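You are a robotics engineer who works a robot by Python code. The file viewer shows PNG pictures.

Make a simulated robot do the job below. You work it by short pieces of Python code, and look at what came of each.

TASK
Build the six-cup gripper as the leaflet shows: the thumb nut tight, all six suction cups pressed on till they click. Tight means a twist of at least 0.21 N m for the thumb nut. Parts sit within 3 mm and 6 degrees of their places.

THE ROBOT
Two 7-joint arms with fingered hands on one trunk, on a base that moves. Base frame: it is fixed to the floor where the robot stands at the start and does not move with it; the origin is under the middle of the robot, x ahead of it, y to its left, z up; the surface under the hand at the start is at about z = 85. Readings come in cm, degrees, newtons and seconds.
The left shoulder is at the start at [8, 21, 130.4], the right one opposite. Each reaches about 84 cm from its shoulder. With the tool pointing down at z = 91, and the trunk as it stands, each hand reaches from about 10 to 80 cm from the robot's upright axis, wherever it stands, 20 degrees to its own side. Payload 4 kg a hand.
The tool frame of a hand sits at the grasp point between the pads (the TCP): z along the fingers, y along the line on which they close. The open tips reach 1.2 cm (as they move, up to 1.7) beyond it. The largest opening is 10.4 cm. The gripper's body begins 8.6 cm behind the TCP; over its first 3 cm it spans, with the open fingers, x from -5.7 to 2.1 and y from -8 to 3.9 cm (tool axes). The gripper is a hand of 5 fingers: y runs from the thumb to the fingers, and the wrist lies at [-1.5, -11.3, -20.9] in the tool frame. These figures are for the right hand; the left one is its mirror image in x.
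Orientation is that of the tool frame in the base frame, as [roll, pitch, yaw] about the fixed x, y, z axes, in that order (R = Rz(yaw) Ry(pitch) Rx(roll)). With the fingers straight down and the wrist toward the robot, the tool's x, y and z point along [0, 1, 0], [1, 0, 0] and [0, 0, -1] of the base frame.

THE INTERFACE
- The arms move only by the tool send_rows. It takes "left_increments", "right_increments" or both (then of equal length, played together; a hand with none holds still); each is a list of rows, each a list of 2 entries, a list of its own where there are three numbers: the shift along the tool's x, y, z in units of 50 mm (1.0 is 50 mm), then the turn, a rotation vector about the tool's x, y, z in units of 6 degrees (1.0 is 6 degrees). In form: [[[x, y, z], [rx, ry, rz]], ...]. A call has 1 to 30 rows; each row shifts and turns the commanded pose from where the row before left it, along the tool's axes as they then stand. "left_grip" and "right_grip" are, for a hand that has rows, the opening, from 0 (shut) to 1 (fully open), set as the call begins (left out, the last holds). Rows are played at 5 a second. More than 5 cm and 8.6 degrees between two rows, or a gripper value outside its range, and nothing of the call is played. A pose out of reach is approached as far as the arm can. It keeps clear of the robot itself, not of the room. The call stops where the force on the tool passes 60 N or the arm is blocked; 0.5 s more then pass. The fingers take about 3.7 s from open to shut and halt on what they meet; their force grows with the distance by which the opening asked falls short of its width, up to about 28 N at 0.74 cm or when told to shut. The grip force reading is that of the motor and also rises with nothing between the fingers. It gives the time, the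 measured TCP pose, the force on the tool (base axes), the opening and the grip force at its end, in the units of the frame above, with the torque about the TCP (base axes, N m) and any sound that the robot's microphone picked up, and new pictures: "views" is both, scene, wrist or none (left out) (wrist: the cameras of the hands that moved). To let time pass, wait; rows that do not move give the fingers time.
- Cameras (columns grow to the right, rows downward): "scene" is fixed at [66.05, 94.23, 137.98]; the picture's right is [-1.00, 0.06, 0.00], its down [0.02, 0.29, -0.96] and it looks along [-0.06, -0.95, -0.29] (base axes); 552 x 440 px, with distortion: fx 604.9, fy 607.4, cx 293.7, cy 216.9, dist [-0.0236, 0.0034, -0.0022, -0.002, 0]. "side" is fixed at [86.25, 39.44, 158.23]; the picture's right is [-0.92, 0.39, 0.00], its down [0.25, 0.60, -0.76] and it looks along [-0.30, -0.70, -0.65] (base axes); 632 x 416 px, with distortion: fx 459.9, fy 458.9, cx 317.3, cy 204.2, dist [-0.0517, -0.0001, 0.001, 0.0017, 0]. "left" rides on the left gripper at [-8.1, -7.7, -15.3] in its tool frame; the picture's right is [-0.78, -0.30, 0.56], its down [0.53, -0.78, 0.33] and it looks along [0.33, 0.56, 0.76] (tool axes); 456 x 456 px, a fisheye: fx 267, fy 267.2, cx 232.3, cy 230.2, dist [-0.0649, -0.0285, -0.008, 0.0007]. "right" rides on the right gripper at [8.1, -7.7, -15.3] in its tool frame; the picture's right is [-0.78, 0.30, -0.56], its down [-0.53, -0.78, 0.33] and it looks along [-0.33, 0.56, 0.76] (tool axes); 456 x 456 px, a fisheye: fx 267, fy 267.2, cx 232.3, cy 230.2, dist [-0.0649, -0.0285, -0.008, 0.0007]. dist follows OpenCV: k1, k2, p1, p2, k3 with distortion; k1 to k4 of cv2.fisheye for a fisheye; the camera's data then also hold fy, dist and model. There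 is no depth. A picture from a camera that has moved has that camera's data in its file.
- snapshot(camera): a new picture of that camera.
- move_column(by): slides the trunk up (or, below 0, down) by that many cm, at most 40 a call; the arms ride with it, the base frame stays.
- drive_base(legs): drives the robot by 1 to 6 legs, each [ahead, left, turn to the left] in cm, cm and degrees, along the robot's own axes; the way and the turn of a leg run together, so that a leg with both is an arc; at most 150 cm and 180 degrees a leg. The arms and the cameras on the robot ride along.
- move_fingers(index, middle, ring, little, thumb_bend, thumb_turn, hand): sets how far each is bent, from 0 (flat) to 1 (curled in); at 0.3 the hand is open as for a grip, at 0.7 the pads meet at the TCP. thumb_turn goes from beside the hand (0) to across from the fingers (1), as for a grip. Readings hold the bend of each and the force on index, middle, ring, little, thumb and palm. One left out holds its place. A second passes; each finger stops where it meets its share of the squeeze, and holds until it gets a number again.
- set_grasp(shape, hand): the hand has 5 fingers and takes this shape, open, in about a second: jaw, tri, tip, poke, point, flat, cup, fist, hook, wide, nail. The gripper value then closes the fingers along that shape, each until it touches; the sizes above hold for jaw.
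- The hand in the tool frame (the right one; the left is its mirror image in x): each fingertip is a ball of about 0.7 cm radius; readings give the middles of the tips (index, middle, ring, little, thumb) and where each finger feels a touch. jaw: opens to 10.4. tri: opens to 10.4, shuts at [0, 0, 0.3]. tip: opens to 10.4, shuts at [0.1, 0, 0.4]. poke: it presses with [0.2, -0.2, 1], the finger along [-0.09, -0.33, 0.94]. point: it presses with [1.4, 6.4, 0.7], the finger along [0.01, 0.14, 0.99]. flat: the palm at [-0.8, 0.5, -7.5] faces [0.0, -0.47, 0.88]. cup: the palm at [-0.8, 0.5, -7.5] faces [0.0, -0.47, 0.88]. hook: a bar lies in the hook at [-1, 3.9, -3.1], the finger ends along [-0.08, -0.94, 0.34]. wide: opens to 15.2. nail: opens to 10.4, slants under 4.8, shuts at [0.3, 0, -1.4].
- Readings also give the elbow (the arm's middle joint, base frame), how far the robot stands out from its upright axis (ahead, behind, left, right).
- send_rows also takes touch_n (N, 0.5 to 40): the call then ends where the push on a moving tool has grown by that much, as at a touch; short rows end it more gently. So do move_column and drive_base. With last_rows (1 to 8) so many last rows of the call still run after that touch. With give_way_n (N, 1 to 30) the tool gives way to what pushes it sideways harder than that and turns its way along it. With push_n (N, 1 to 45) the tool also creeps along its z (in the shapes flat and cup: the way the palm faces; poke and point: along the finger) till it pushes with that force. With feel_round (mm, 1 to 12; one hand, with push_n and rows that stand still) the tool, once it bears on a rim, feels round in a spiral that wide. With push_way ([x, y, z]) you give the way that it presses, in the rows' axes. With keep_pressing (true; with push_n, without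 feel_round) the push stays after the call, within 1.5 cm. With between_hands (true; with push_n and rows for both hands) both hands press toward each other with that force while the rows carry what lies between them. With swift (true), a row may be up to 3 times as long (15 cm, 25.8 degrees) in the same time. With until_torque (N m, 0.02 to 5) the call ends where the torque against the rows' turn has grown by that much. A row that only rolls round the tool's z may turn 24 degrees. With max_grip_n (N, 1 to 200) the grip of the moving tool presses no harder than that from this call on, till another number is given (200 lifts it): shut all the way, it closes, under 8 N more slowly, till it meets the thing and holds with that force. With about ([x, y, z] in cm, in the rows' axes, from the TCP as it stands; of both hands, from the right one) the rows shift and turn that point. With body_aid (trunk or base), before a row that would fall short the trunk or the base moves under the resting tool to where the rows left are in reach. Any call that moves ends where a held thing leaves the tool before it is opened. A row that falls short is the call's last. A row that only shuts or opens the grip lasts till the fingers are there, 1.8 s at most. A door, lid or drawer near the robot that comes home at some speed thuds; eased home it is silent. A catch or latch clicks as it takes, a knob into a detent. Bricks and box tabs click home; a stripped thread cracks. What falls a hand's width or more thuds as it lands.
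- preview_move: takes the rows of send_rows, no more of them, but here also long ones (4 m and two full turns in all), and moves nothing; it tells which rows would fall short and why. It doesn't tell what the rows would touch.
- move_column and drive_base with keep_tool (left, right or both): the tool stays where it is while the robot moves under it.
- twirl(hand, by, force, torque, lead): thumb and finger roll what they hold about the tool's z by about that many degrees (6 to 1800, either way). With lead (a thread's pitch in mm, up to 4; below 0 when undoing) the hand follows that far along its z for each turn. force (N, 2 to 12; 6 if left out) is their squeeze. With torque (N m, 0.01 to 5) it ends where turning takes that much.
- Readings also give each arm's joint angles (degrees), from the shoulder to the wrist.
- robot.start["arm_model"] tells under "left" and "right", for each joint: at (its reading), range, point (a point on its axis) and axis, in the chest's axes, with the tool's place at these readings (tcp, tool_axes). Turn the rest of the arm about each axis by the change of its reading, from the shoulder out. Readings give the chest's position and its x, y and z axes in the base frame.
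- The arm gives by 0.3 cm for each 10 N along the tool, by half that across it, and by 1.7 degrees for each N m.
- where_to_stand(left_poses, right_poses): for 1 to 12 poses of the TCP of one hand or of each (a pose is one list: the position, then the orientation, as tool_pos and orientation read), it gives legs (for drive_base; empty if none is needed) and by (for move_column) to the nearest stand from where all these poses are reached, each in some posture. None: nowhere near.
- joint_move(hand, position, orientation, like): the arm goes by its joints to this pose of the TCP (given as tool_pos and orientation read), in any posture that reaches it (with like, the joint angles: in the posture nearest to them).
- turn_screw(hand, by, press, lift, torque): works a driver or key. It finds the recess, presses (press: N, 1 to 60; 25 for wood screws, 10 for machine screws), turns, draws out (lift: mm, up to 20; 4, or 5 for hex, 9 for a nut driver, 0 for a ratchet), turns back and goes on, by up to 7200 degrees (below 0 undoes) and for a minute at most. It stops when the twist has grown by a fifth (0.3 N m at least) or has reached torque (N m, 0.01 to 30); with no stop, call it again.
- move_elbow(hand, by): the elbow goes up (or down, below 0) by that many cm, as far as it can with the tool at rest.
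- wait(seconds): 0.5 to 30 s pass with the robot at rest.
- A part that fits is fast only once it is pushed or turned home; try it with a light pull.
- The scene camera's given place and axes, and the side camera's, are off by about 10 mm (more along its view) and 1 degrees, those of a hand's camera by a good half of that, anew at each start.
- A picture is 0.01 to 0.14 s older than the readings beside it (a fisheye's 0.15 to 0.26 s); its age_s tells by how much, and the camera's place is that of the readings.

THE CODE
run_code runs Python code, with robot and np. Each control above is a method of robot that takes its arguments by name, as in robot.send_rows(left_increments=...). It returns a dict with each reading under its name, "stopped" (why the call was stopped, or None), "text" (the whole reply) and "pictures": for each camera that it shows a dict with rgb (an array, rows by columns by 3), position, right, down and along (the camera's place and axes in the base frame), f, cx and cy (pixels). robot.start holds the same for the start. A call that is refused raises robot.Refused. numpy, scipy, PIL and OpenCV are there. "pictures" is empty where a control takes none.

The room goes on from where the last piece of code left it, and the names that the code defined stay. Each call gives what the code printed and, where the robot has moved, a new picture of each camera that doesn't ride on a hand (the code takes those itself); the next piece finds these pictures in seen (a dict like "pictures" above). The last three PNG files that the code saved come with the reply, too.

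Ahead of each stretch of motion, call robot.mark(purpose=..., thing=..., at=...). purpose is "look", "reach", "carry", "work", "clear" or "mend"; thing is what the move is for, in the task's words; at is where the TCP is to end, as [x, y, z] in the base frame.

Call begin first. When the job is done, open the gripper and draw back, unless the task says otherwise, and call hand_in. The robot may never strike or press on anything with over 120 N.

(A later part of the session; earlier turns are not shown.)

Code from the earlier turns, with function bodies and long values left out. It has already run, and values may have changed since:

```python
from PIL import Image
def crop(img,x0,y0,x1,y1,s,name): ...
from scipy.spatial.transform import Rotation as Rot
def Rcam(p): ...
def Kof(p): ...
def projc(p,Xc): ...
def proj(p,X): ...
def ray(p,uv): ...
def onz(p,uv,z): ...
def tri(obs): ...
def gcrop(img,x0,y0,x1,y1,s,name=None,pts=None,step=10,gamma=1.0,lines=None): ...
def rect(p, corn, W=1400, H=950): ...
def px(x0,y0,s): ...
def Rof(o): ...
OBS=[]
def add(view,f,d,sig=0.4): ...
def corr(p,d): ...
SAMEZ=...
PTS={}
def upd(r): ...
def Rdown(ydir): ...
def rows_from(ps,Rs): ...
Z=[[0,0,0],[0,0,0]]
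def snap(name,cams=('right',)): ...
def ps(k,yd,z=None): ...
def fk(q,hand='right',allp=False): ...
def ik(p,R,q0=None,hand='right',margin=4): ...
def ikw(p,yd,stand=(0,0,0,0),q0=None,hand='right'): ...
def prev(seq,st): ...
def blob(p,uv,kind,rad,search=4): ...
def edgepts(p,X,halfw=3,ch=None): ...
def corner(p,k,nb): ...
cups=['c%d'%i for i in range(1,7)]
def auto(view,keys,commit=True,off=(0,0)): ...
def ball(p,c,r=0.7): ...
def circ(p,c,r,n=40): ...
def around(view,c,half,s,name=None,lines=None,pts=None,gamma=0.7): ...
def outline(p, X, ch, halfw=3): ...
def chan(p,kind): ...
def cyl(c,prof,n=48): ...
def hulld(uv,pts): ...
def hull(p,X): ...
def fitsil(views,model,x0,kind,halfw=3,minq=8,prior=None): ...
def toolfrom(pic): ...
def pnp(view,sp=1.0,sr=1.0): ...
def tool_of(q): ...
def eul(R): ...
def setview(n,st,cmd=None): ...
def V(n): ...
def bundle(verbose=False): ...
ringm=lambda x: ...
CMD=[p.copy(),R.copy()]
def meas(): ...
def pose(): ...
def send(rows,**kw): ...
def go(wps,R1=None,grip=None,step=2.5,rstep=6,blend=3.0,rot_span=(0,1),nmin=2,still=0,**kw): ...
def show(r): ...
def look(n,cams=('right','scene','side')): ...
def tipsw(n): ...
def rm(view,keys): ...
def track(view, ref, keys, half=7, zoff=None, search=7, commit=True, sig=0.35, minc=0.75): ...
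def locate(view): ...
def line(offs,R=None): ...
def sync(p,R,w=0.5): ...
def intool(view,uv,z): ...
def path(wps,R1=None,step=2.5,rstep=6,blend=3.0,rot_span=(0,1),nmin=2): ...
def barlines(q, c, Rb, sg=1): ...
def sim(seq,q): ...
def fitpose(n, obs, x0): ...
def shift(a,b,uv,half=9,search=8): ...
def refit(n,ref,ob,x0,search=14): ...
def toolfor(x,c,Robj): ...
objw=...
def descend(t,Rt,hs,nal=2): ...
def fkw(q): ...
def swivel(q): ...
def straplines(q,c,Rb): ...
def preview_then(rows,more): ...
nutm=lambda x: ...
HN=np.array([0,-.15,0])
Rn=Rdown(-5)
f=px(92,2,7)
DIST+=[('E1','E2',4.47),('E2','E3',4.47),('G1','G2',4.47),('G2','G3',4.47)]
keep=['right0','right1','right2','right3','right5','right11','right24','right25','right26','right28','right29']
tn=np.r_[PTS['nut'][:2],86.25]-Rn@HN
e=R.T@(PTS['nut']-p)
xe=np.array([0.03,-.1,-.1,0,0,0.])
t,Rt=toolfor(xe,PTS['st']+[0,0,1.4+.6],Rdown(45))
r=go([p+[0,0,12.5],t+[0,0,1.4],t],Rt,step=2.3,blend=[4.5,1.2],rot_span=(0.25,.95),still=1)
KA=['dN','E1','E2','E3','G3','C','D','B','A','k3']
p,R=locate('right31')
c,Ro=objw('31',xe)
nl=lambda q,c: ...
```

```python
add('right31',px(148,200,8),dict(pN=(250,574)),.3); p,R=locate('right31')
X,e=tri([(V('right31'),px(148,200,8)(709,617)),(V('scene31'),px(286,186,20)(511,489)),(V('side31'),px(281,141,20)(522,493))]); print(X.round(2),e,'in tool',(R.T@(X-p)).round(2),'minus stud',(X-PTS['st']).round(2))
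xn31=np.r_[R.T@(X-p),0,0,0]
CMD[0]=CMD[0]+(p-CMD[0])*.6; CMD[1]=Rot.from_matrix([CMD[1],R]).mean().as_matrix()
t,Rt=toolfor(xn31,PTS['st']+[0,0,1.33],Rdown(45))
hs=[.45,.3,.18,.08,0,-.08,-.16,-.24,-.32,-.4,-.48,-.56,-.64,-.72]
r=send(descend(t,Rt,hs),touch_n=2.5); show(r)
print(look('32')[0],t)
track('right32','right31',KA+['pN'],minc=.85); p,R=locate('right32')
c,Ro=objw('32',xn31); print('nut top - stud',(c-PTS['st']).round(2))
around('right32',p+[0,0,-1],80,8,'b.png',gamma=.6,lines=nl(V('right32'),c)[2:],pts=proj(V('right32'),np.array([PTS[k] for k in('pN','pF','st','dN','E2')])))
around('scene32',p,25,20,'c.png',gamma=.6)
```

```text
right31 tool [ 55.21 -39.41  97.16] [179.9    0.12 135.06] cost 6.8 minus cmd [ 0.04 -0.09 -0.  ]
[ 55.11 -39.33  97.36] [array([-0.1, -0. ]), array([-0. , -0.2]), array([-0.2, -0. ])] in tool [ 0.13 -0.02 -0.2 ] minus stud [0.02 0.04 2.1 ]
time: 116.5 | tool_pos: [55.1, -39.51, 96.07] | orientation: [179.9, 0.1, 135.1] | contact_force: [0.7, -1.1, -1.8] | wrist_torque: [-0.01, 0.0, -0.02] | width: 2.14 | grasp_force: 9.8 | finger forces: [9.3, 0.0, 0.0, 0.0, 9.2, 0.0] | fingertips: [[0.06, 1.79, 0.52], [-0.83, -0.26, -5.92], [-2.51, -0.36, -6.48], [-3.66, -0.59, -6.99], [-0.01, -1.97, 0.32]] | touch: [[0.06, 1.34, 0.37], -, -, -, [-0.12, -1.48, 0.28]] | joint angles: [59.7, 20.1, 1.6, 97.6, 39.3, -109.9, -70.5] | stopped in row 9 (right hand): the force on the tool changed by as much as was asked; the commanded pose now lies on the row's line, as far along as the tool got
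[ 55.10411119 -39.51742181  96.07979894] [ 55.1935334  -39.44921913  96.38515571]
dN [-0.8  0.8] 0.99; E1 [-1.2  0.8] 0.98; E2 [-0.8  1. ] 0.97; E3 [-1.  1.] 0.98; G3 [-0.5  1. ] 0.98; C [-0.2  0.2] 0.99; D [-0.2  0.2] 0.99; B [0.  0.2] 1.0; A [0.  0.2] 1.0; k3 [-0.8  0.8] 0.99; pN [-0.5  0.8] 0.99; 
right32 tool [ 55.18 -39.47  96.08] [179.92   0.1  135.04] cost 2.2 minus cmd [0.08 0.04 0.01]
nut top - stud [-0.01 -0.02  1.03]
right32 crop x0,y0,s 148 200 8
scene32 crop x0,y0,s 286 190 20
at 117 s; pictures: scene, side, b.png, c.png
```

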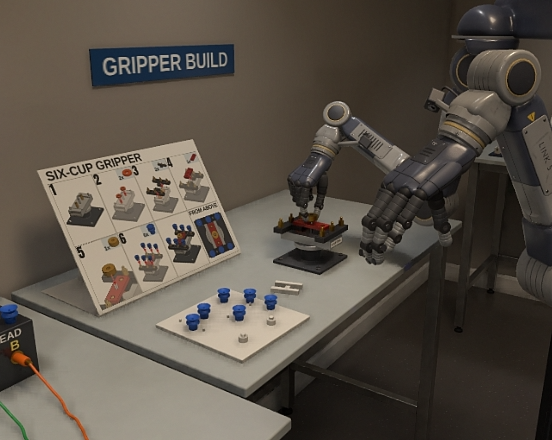

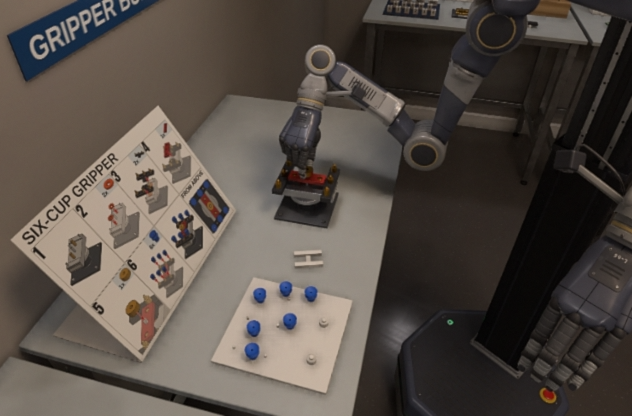

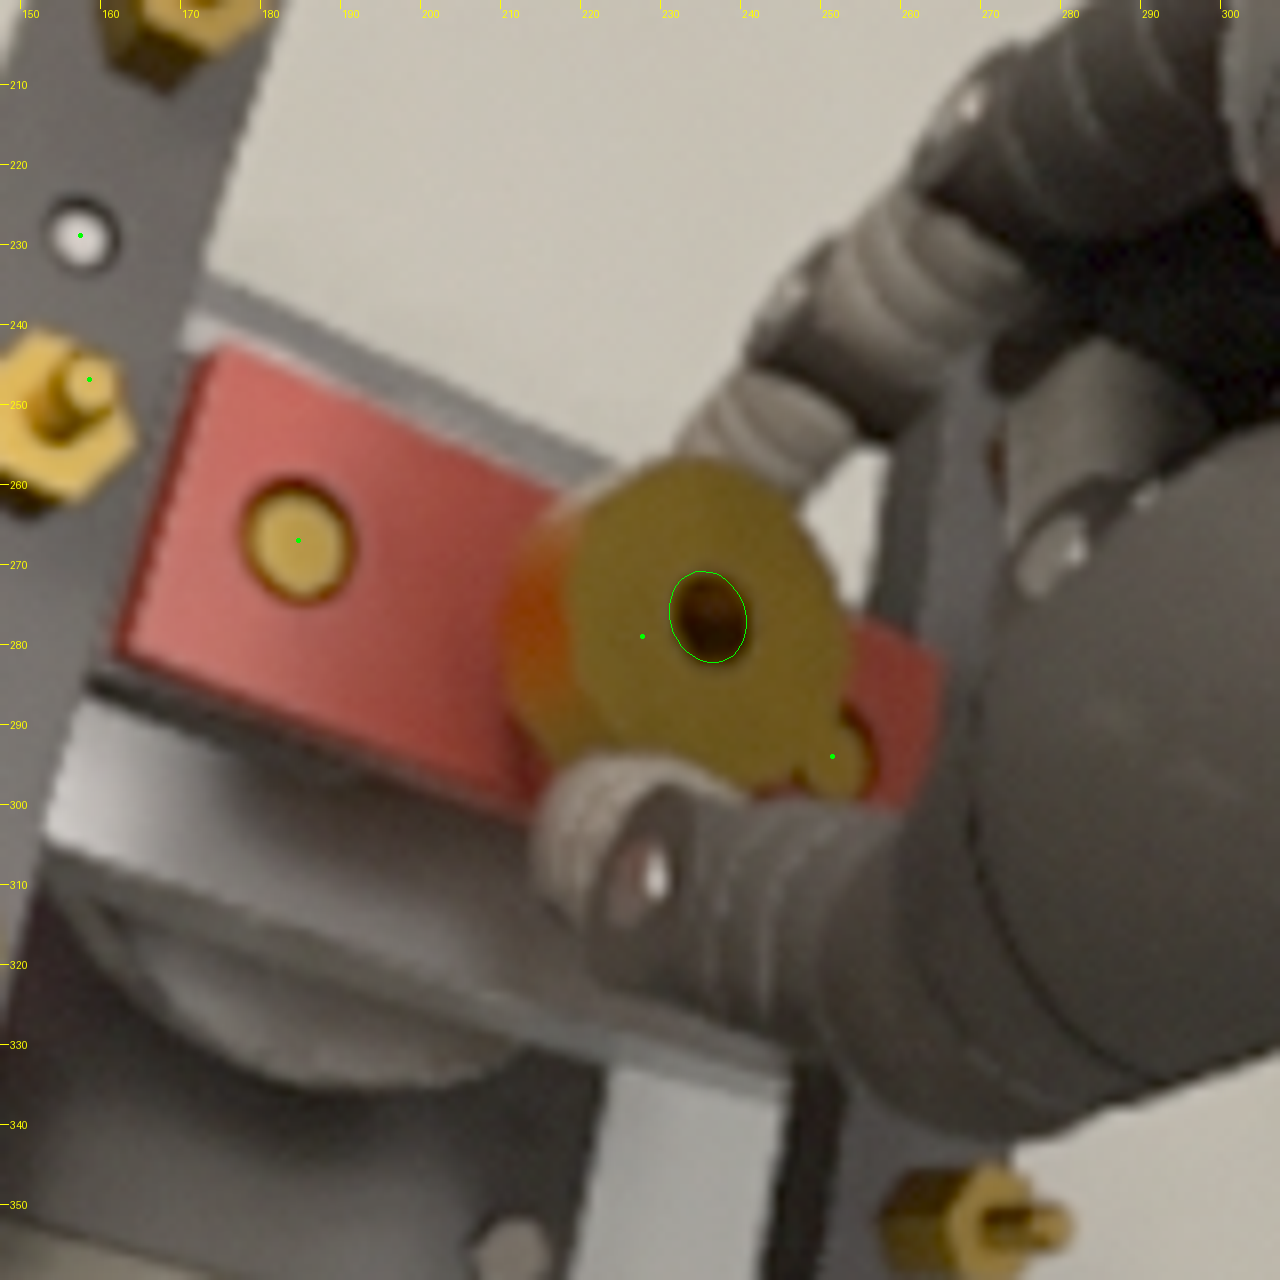

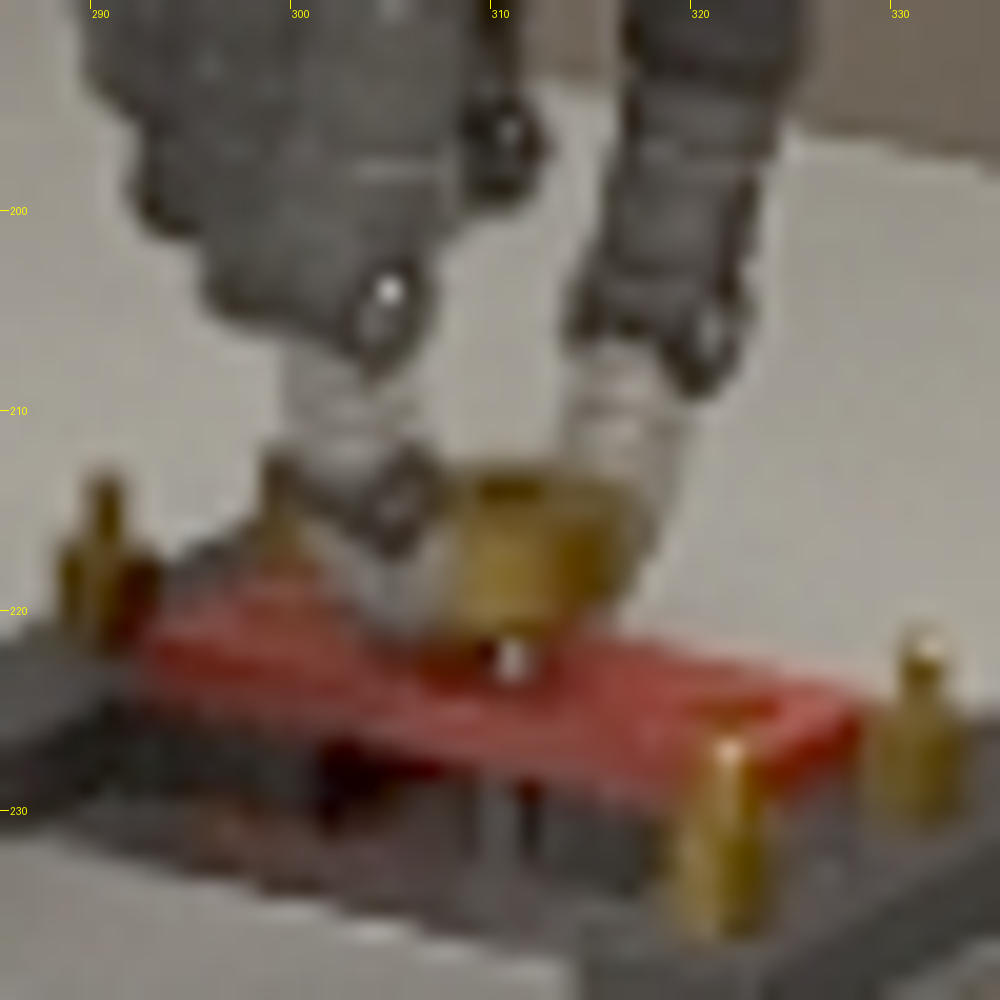

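```python
robot.mark(purpose='work',thing='thumb nut',at=[55.2,-39.45,95.5])
r=send([Z]*5,push_n=3); show(r)
print(look('33')[0])
track('right33','right31',KA+['pN'],minc=.85); p,R=locate('right33')
def nuttop(n):
    q=V('right'+n); p,R=tool_of(q); uv=blob(q,proj(q,p+R@xn31[:3])[0],'dark',5.5,search=7)[0]
    v=ray(q,uv)[0]; o=q['position']; s=((PTS['st']-o)[:2]@v[:2])/(v[:2]@v[:2]); X=o+s*v; print('nut top',X.round(2),'off axis',np.linalg.norm((X-PTS['st'])[:2]).round(2)); return X
nuttop('32');nuttop('33')
around('scene33',p,25,20,'c.png',gamma=.6)
```

```text
time: 117.8 | tool_pos: [55.24, -39.49, 96.12] | orientation: [179.7, 0.2, 135.0] | contact_force: [-0.5, -1.8, 0.8] | mean force: [1.26, -1.76, 1.91] | wrist_torque: [0.01, 0.01, -0.01] | width: 2.14 | grasp_force: 10.4 | finger forces: [9.0, 0.1, 0.0, 0.0, 10.3, 0.0] | fingertips: [[0.06, 1.79, 0.52], [-0.83, -0.26, -5.92], [-2.51, -0.36, -6.48], [-3.66, -0.59, -6.99], [-0.09, -2.02, 0.27]] | touch: [[0.13, 1.3, 0.32], -, -, -, [-0.12, -1.46, 0.3]] | joint angles: [59.7, 20.0, 1.6, 97.5, 39.3, -109.6, -70.6]
[ 55.1868717  -39.45737733  96.09054458]
dN [ 0.8 -0.8] 0.99; E1 [ 0.5 -0.5] 0.98; E2 [ 1.  -0.5] 0.95; E3 [ 0.5 -0.2] 0.97; G3 [0.8 0. ] 0.99; C [ 0.8 -0.5] 0.99; D [ 0.8 -0.2] 0.98; B [ 0.8 -0.2] 1.0; A [0.8 0. ] 1.0; k3 [ 0.2 -0.2] 1.0; pN [ 1.  -0.5] 0.98; 
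right33 tool [ 55.16 -39.46  96.01] [179.83   0.24 135.  ] cost 2.2 minus cmd [-0.08  0.03 -0.11]
nut top [ 55.08 -39.46  96.29] off axis 0.09
nut top [ 55.08 -39.44  96.31] off axis 0.07
scene33 crop x0,y0,s 286 190 20
at 118 s; pictures: scene, side, c.png
```

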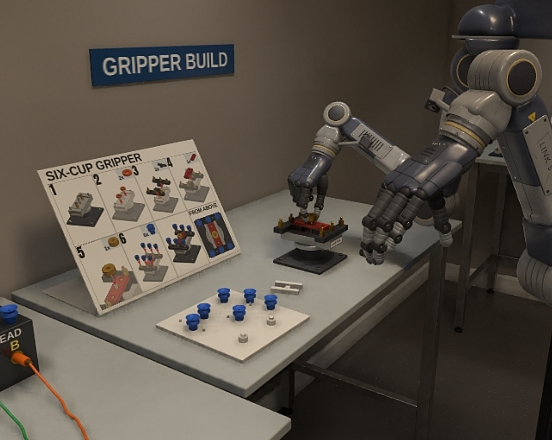

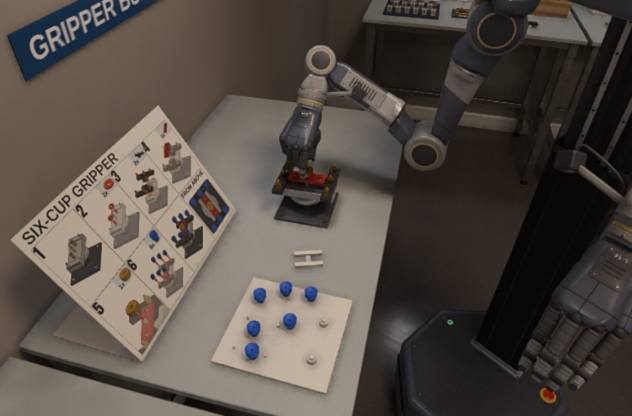

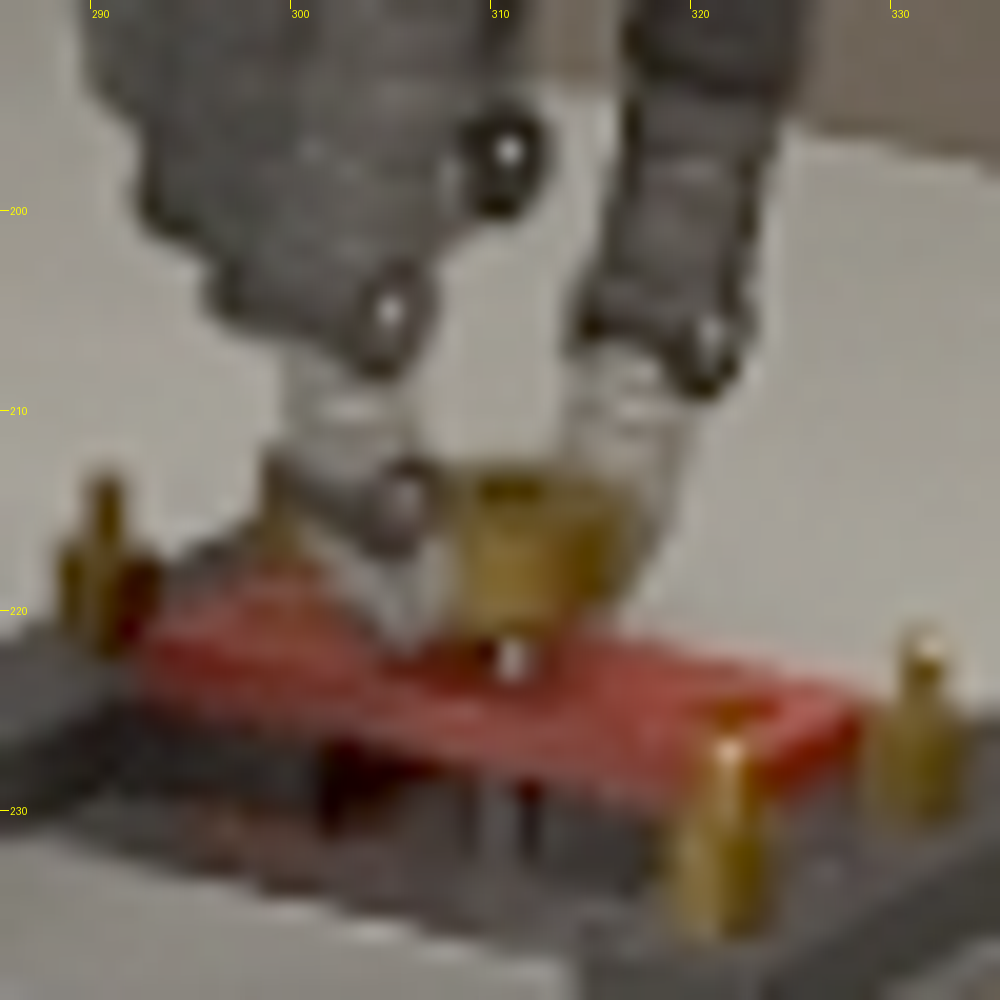

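```python
r=upd(robot.twirl(hand='right',by=360,force=6,torque=0.3,lead=1.25)); show(r)
CMD[:]=meas()
print(look('34')[0])
track('right34','right31',KA+['pN'],minc=.85); p,R=locate('right34'); nuttop('34')
around('scene34',p,25,20,'c.png',gamma=.6); around('right34',p+[0,0,-1],80,7,'b.png',gamma=.6)
```

```text
time: 136.4 | tool_pos: [55.16, -39.48, 95.91] | orientation: [179.9, 0.1, 135.2] | contact_force: [-0.6, -0.5, -0.3] | wrist_torque: [0.01, 0.03, 0.01] | width: 2.74 | grasp_force: 0.1 | finger forces: [0.0, 0.0, 0.0, 0.0, 0.0, 0.0] | fingertips: [[0.55, 2.17, 0.5], [-0.79, -0.32, -5.08], [-2.5, -0.53, -5.93], [-3.63, -0.75, -6.52], [-0.57, -2.34, 0.24]] | joint angles: [59.7, 19.8, 1.6, 97.4, 39.2, -109.4, -70.8] | fingers rolled: 357.0 | strokes: 9
[ 55.12247705 -39.41310804  95.83556307]
dN [-0.5 -0.2] 0.99; E1 [-1.   0.2] 0.98; E2 [-0.5  0.2] 0.94; E3 [-0.8  0.2] 0.98; G3 [-0.5  0. ] 0.98; C [-0.2 -0.2] 0.99; D [ 0.  -0.2] 0.99; B [-0.5 -0.2] 1.0; A [-0.2 -0.2] 1.0; k3 [-0.5  0. ] 0.99; pN [-0.5 -0.2] 0.99; 
right34 tool [ 55.16 -39.42  95.84] [179.92   0.11 135.05] cost 2.8 minus cmd [ 0.    0.06 -0.07]
nut top [ 55.08 -39.51  96.24] off axis 0.14
scene34 crop x0,y0,s 286 191 20
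right34 crop x0,y0,s 148 200 7
at 136 s; pictures: scene, side, c.png, b.png
```

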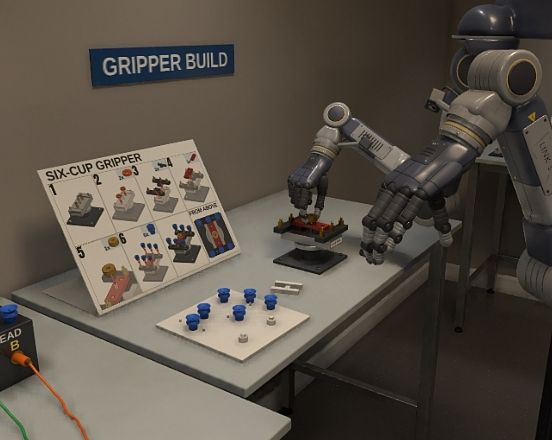

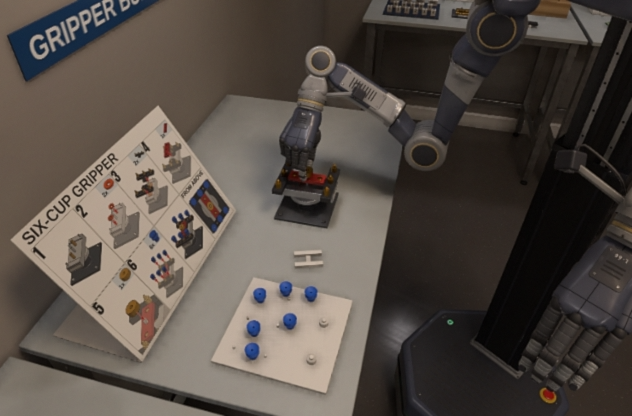

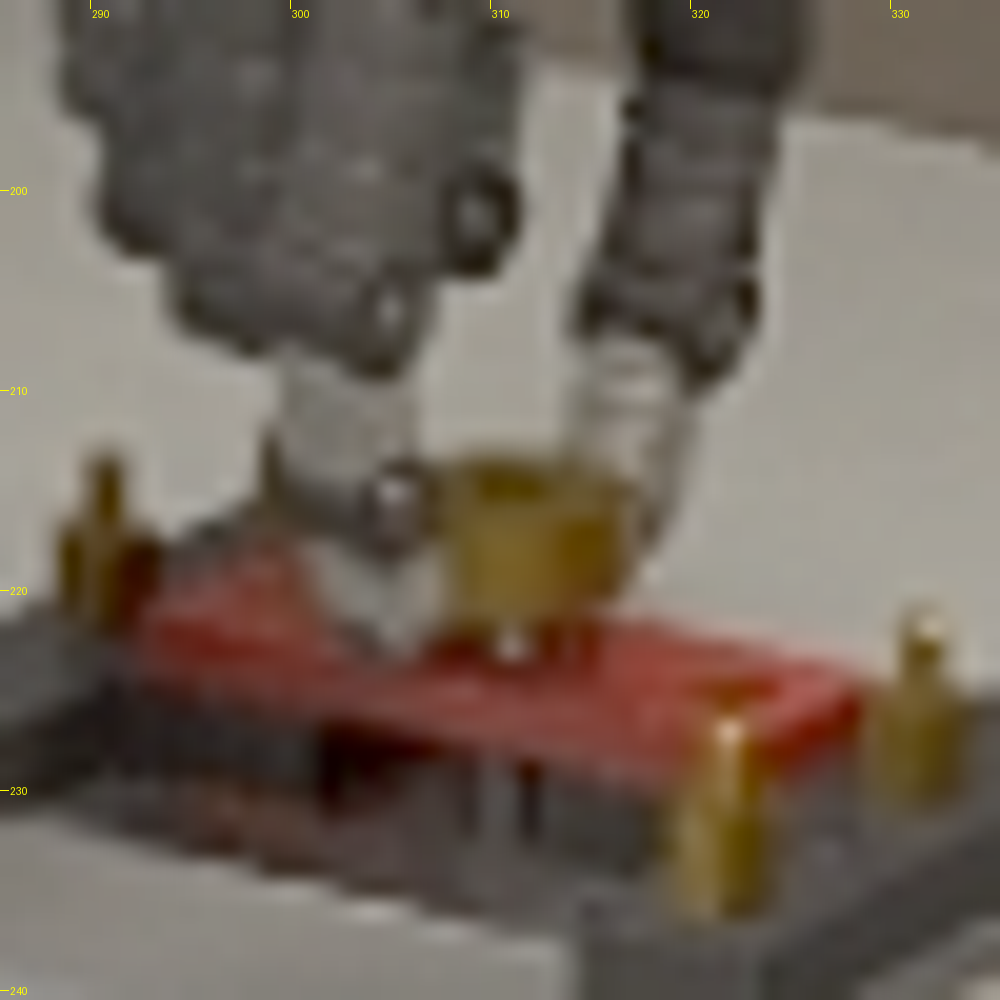

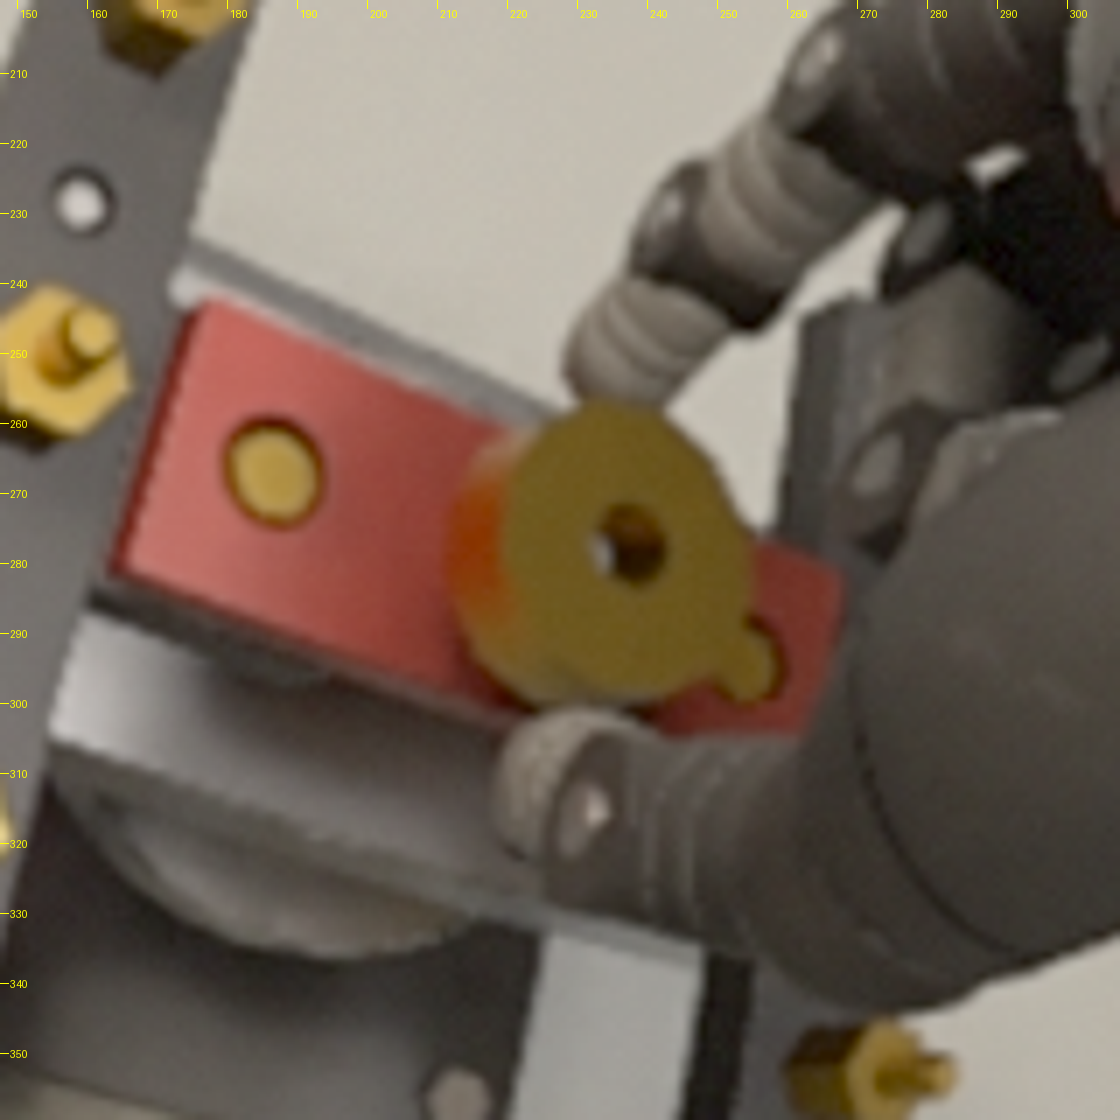

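```python
r=upd(robot.twirl(hand='right',by=1800,force=6,torque=0.3,lead=1.25)); show(r)
CMD[:]=meas()
print(look('35')[0])
track('right35','right31',KA+['pN'],minc=.85); p,R=locate('right35')
around('scene35',p,25,20,'c.png',gamma=.6); around('right35',p+[0,0,-1],80,7,'b.png',gamma=.6)
```

```text
time: 200.2 | tool_pos: [55.48, -39.62, 95.42] | orientation: [-179.9, -0.7, 114.6] | contact_force: [0.4, 0.2, 0.0] | mean force: [0.25, -0.29, -0.02] | wrist_torque: [0.0, -0.02, -0.03] | width: 3.49 | grasp_force: 0.1 | finger forces: [0.1, 0.0, 0.1, 0.0, 0.1, 0.1] | fingertips: [[0.04, 2.52, 0.39], [-0.84, -0.43, -4.84], [-2.45, -0.67, -5.73], [-3.66, -0.8, -6.28], [-0.06, -2.69, 0.31]] | joint angles: [66.8, 13.5, -7.9, 104.5, 35.1, -98.0, -52.4] | fingers rolled: 953.0 | strokes: 24 | stopped: the twist at the wrist rose to the torque asked for
[ 55.50028933 -39.58348005  95.42588618]
dN [1.2 0.2] 0.98; E1 [ 1.5 -1.8] 0.85; E2 [ 1. -1.] 0.69; E3 [-0.2 -2.5] 0.63; G3 [-7.  0.] 0.44; C [ 0.8 -0.2] 0.99; D [ 0.8 -0.2] 0.99; B [ 0.8 -0.2] 0.99; A [ 0.8 -0.2] 1.0; k3 [0.8 0. ] 0.98; pN [1.5 0.2] 0.98; 
right35 tool [ 55.45 -39.53  95.34] [-179.85   -0.68  114.6 ] cost 6.4 minus cmd [-0.03  0.09 -0.08]
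scene35 crop x0,y0,s 284 193 20
right35 crop x0,y0,s 148 201 7
at 200 s; pictures: scene, side, c.png, b.png
```

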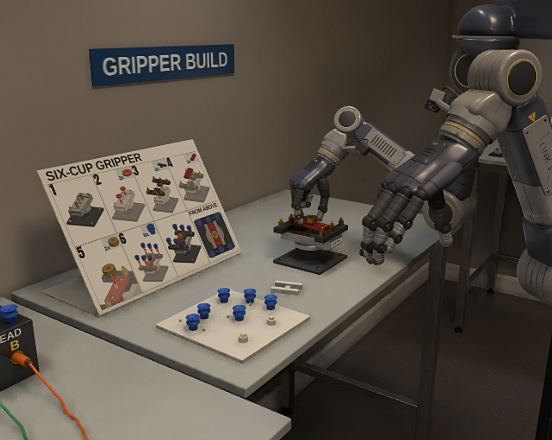

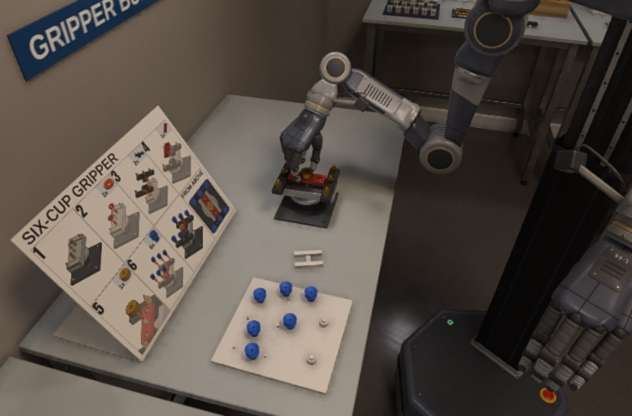

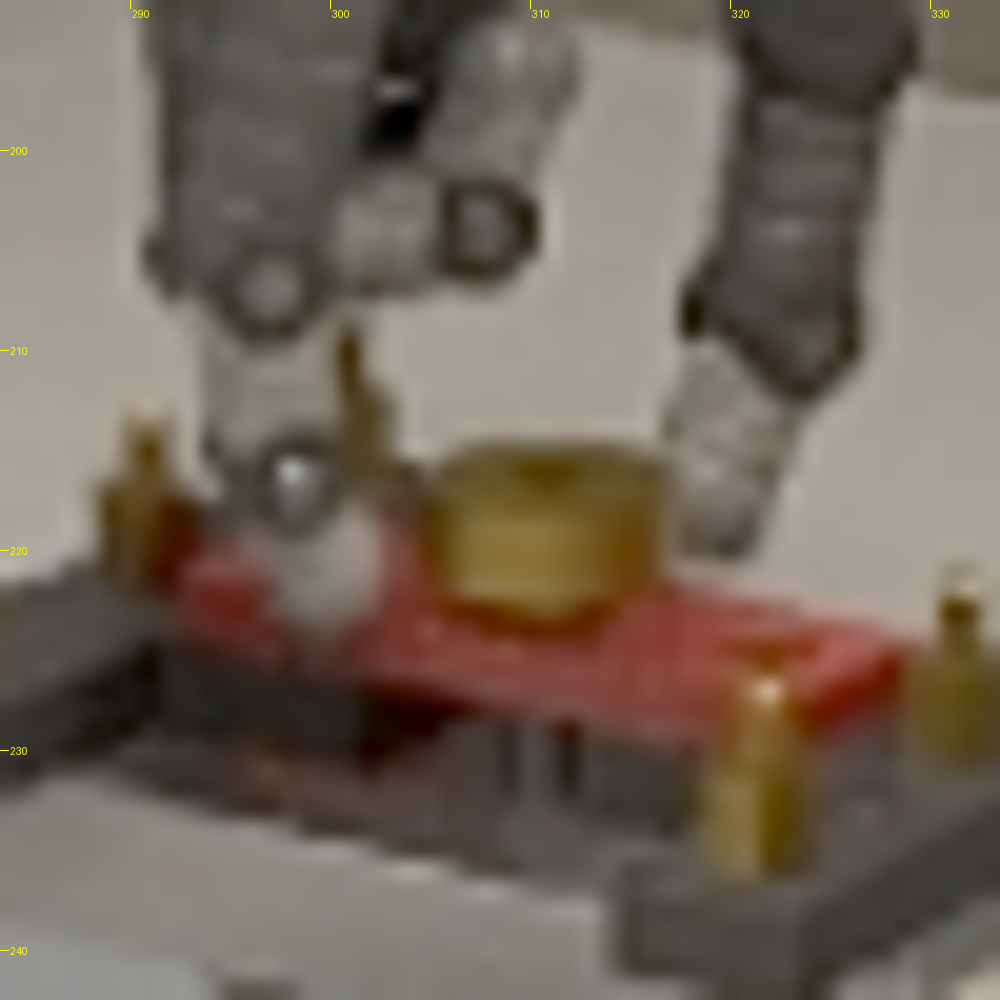

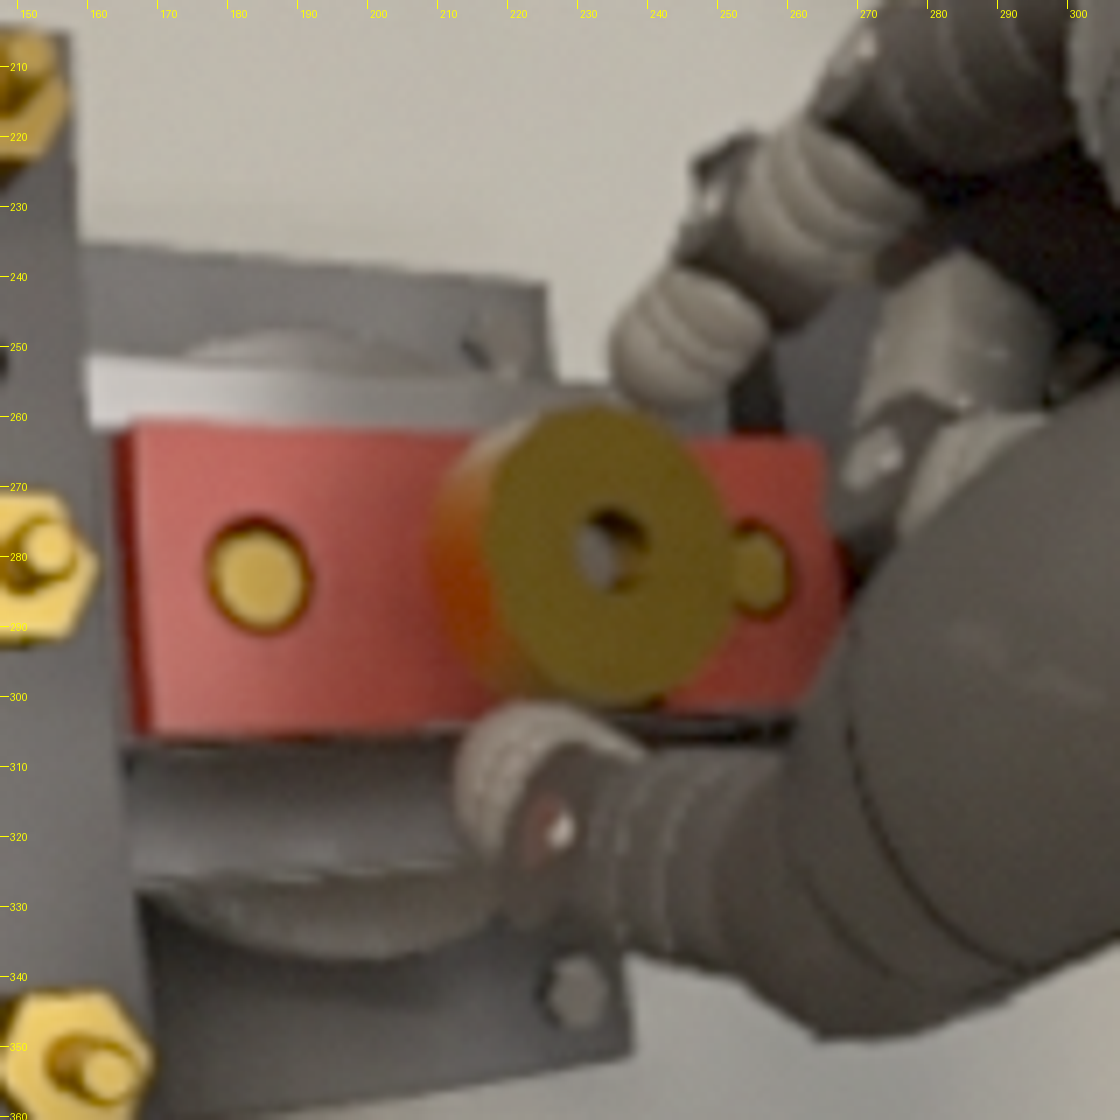

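```python
f=px(148,201,7);g=px(284,193,20)
X,e=tri([(V('right35'),f(612,551)),(V('scene35'),g(550,473))]); print('nut top',X.round(2),e)
print('plate hole',tri([(V('right35'),f(260,575)),(V('scene35'),g(768,652))]), tri([(V('right28'),px(118,170,6)(516,517)),(V('right29'),px(92,2,7)(702,309)),(V('scene29'),px(266,173,13)(737,680))]))
CMD[0]=p.copy()
t=np.r_[X[:2],X[2]-.15]-Rdown(24.6)@[0,-.12,0]
robot.mark(purpose='work',thing='thumb nut',at=t.round(1).tolist())
r=go([t],Rdown(24.6),nmin=2)
r=send([Z],right_grip=0,max_grip_n=24); show(r)
r=send([[[0,0,0],[0,0,1.2/6]]]*22,until_torque=0.3,about=[0,-.12,0]); show(r)
r=upd(robot.wait(seconds=0.5)); show(r)
```

```text
nut top [ 55.04 -39.45  95.75] [array([ 0., -0.]), array([0.1, 0.1])]
plate hole (array([ 52.67802852, -37.63049525,  94.17925622]), [array([-0.,  0.]), array([-0.1, -0. ])]) (array([ 52.63486779, -37.58957985,  94.30043747]), [array([-0.,  0.]), array([-0.1, -0. ]), array([-0.1, -0.2])])
meas-cmd [-0.12  0.14  0.13] [-0.09 -0.04  0.  ]
meas-cmd [-0.17  0.06  0.2 ] [-0.  0.  0.]
time: 202.7 | tool_pos: [54.98, -39.34, 95.8] | orientation: [-180.0, 0.0, 114.6] | contact_force: [2.5, -1.1, 0.4] | mean force: [0.65, -0.34, 0.31] | wrist_torque: [0.0, -0.04, -0.09] | width: 1.78 | grasp_force: 23.7 | finger forces: [24.6, 0.0, 0.0, 0.1, 22.8, 0.0] | fingertips: [[0.07, 1.72, 0.4], [-0.86, -0.33, -5.66], [-2.51, -0.49, -6.39], [-3.75, -0.61, -7.01], [0.1, -1.95, 0.28]] | touch: [[0.13, 1.42, 0.4], -, -, -, [-0.01, -1.59, 0.3]] | joint angles: [66.9, 12.5, -7.8, 106.2, 34.9, -98.1, -52.6]
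time: 208.2 | tool_pos: [55.02, -39.32, 95.78] | orientation: [179.8, 0.0, 93.9] | contact_force: [1.3, -1.5, -0.5] | wrist_torque: [0.0, -0.01, 0.24] | width: 1.74 | grasp_force: 24.6 | finger forces: [25.0, 0.1, 0.0, 0.1, 24.8, 0.1] | fingertips: [[0.11, 1.66, 0.43], [-0.94, -0.22, -5.95], [-2.51, -0.35, -6.62], [-3.75, -0.61, -7.01], [0.21, -1.93, 0.3]] | touch: [[0.07, 1.32, 0.42], -, -, -, [0.23, -1.49, 0.3]] | joint angles: [63.5, 6.1, -8.1, 113.2, 23.6, -88.8, -33.7] | stopped in row 19 (right hand): the torque grew by the amount asked; the commanded pose is now the measured one
time: 208.7 | tool_pos: [55.02, -39.32, 95.78] | orientation: [179.8, 0.0, 93.9] | contact_force: [-1.6, -0.6, -0.3] | mean force: [0.22, -0.62, -0.06] | wrist_torque: [-0.04, -0.04, 0.23] | width: 1.74 | grasp_force: 24.1 | finger forces: [24.9, 0.0, 0.0, 0.1, 24.9, 0.0] | fingertips: [[0.11, 1.66, 0.43], [-0.94, -0.22, -5.95], [-2.51, -0.35, -6.62], [-3.75, -0.61, -7.01], [0.21, -1.93, 0.3]] | touch: [[0.07, 1.32, 0.42], -, -, -, [0.14, -1.56, 0.31]] | joint angles: [63.5, 6.1, -8.1, 113.2, 23.6, -88.8, -33.7]
at 209 s; pictures: scene, side
```

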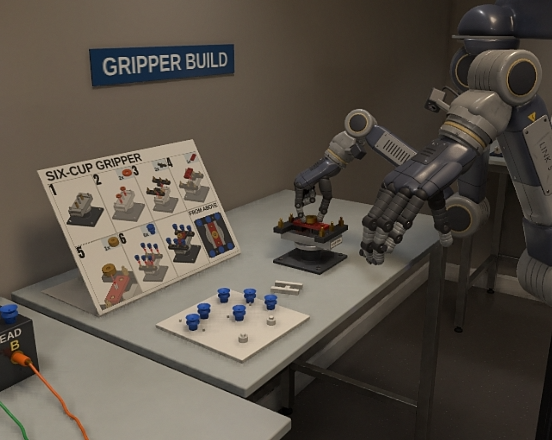

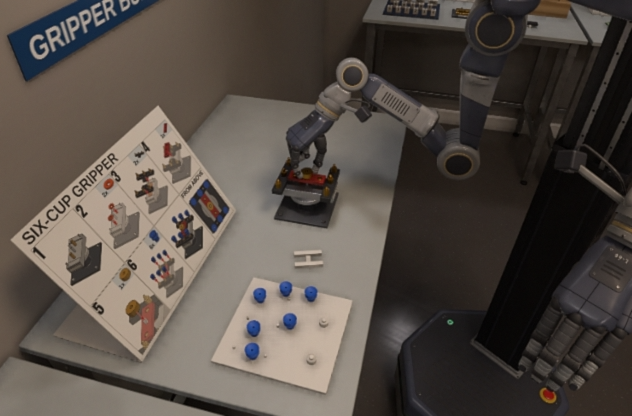

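```python
look('36',('right',))
r=send([[[0,0,0],[0,0,1.0/6]]]*8,until_torque=0.08,about=[0,-.12,0]); show(r)
print(look('37')[0])
track('right37','right35',['dN','C','D','B','A','k3','pN'],minc=.85); p,R=locate('right37')
a=around('right36',p,35,10,gamma=.6); b=around('right37',p,35,10,gamma=.6); Image.fromarray(np.hstack([np.array(a),np.array(b)])).save('a.png')
gcrop(V('right37')['rgb'],0,0,456,456,3,'b.png',step=50,pts=proj(V('right37'),np.array([PTS[k] for k in KA+['G1','G2','pN']])),gamma=.7)
```

```text
time: 211.5 | tool_pos: [55.08, -39.29, 95.66] | orientation: [179.7, -0.3, 88.7] | contact_force: [-0.6, -0.4, -0.6] | wrist_torque: [-0.02, -0.02, 0.31] | width: 1.73 | grasp_force: 24.3 | finger forces: [25.1, 0.0, 0.0, 0.0, 25.9, 0.0] | fingertips: [[0.11, 1.66, 0.43], [-0.94, -0.22, -5.95], [-2.51, -0.35, -6.62], [-3.75, -0.61, -7.01], [0.04, -1.86, 0.31]] | touch: [[0.11, 1.31, 0.41], -, -, -, [0.06, -1.48, 0.34]] | joint angles: [62.4, 4.6, -8.5, 114.6, 20.1, -86.7, -28.2] | stopped in row 7 (right hand): the torque grew by the amount asked; the commanded pose is now the measured one
[ 55.10062656 -39.3061173   95.62822096]
dN [0.2 0.5] 0.99; D [ 0.2 -0.2] 0.99; B [7. 7.] 0.76; A [ 0.8 -0.2] 0.99; k3 [-0.2  0.2] 0.99; pN [-0.8  0.2] 0.22; 
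right37 tool [ 55.14 -39.28  95.6 ] [179.78  -0.22  88.7 ] cost 1.4 minus cmd [ 0.06  0.01 -0.06]
right36 crop x0,y0,s 201 241 10
right37 crop x0,y0,s 201 243 10
at 211 s; pictures: scene, side, a.png, b.png
```

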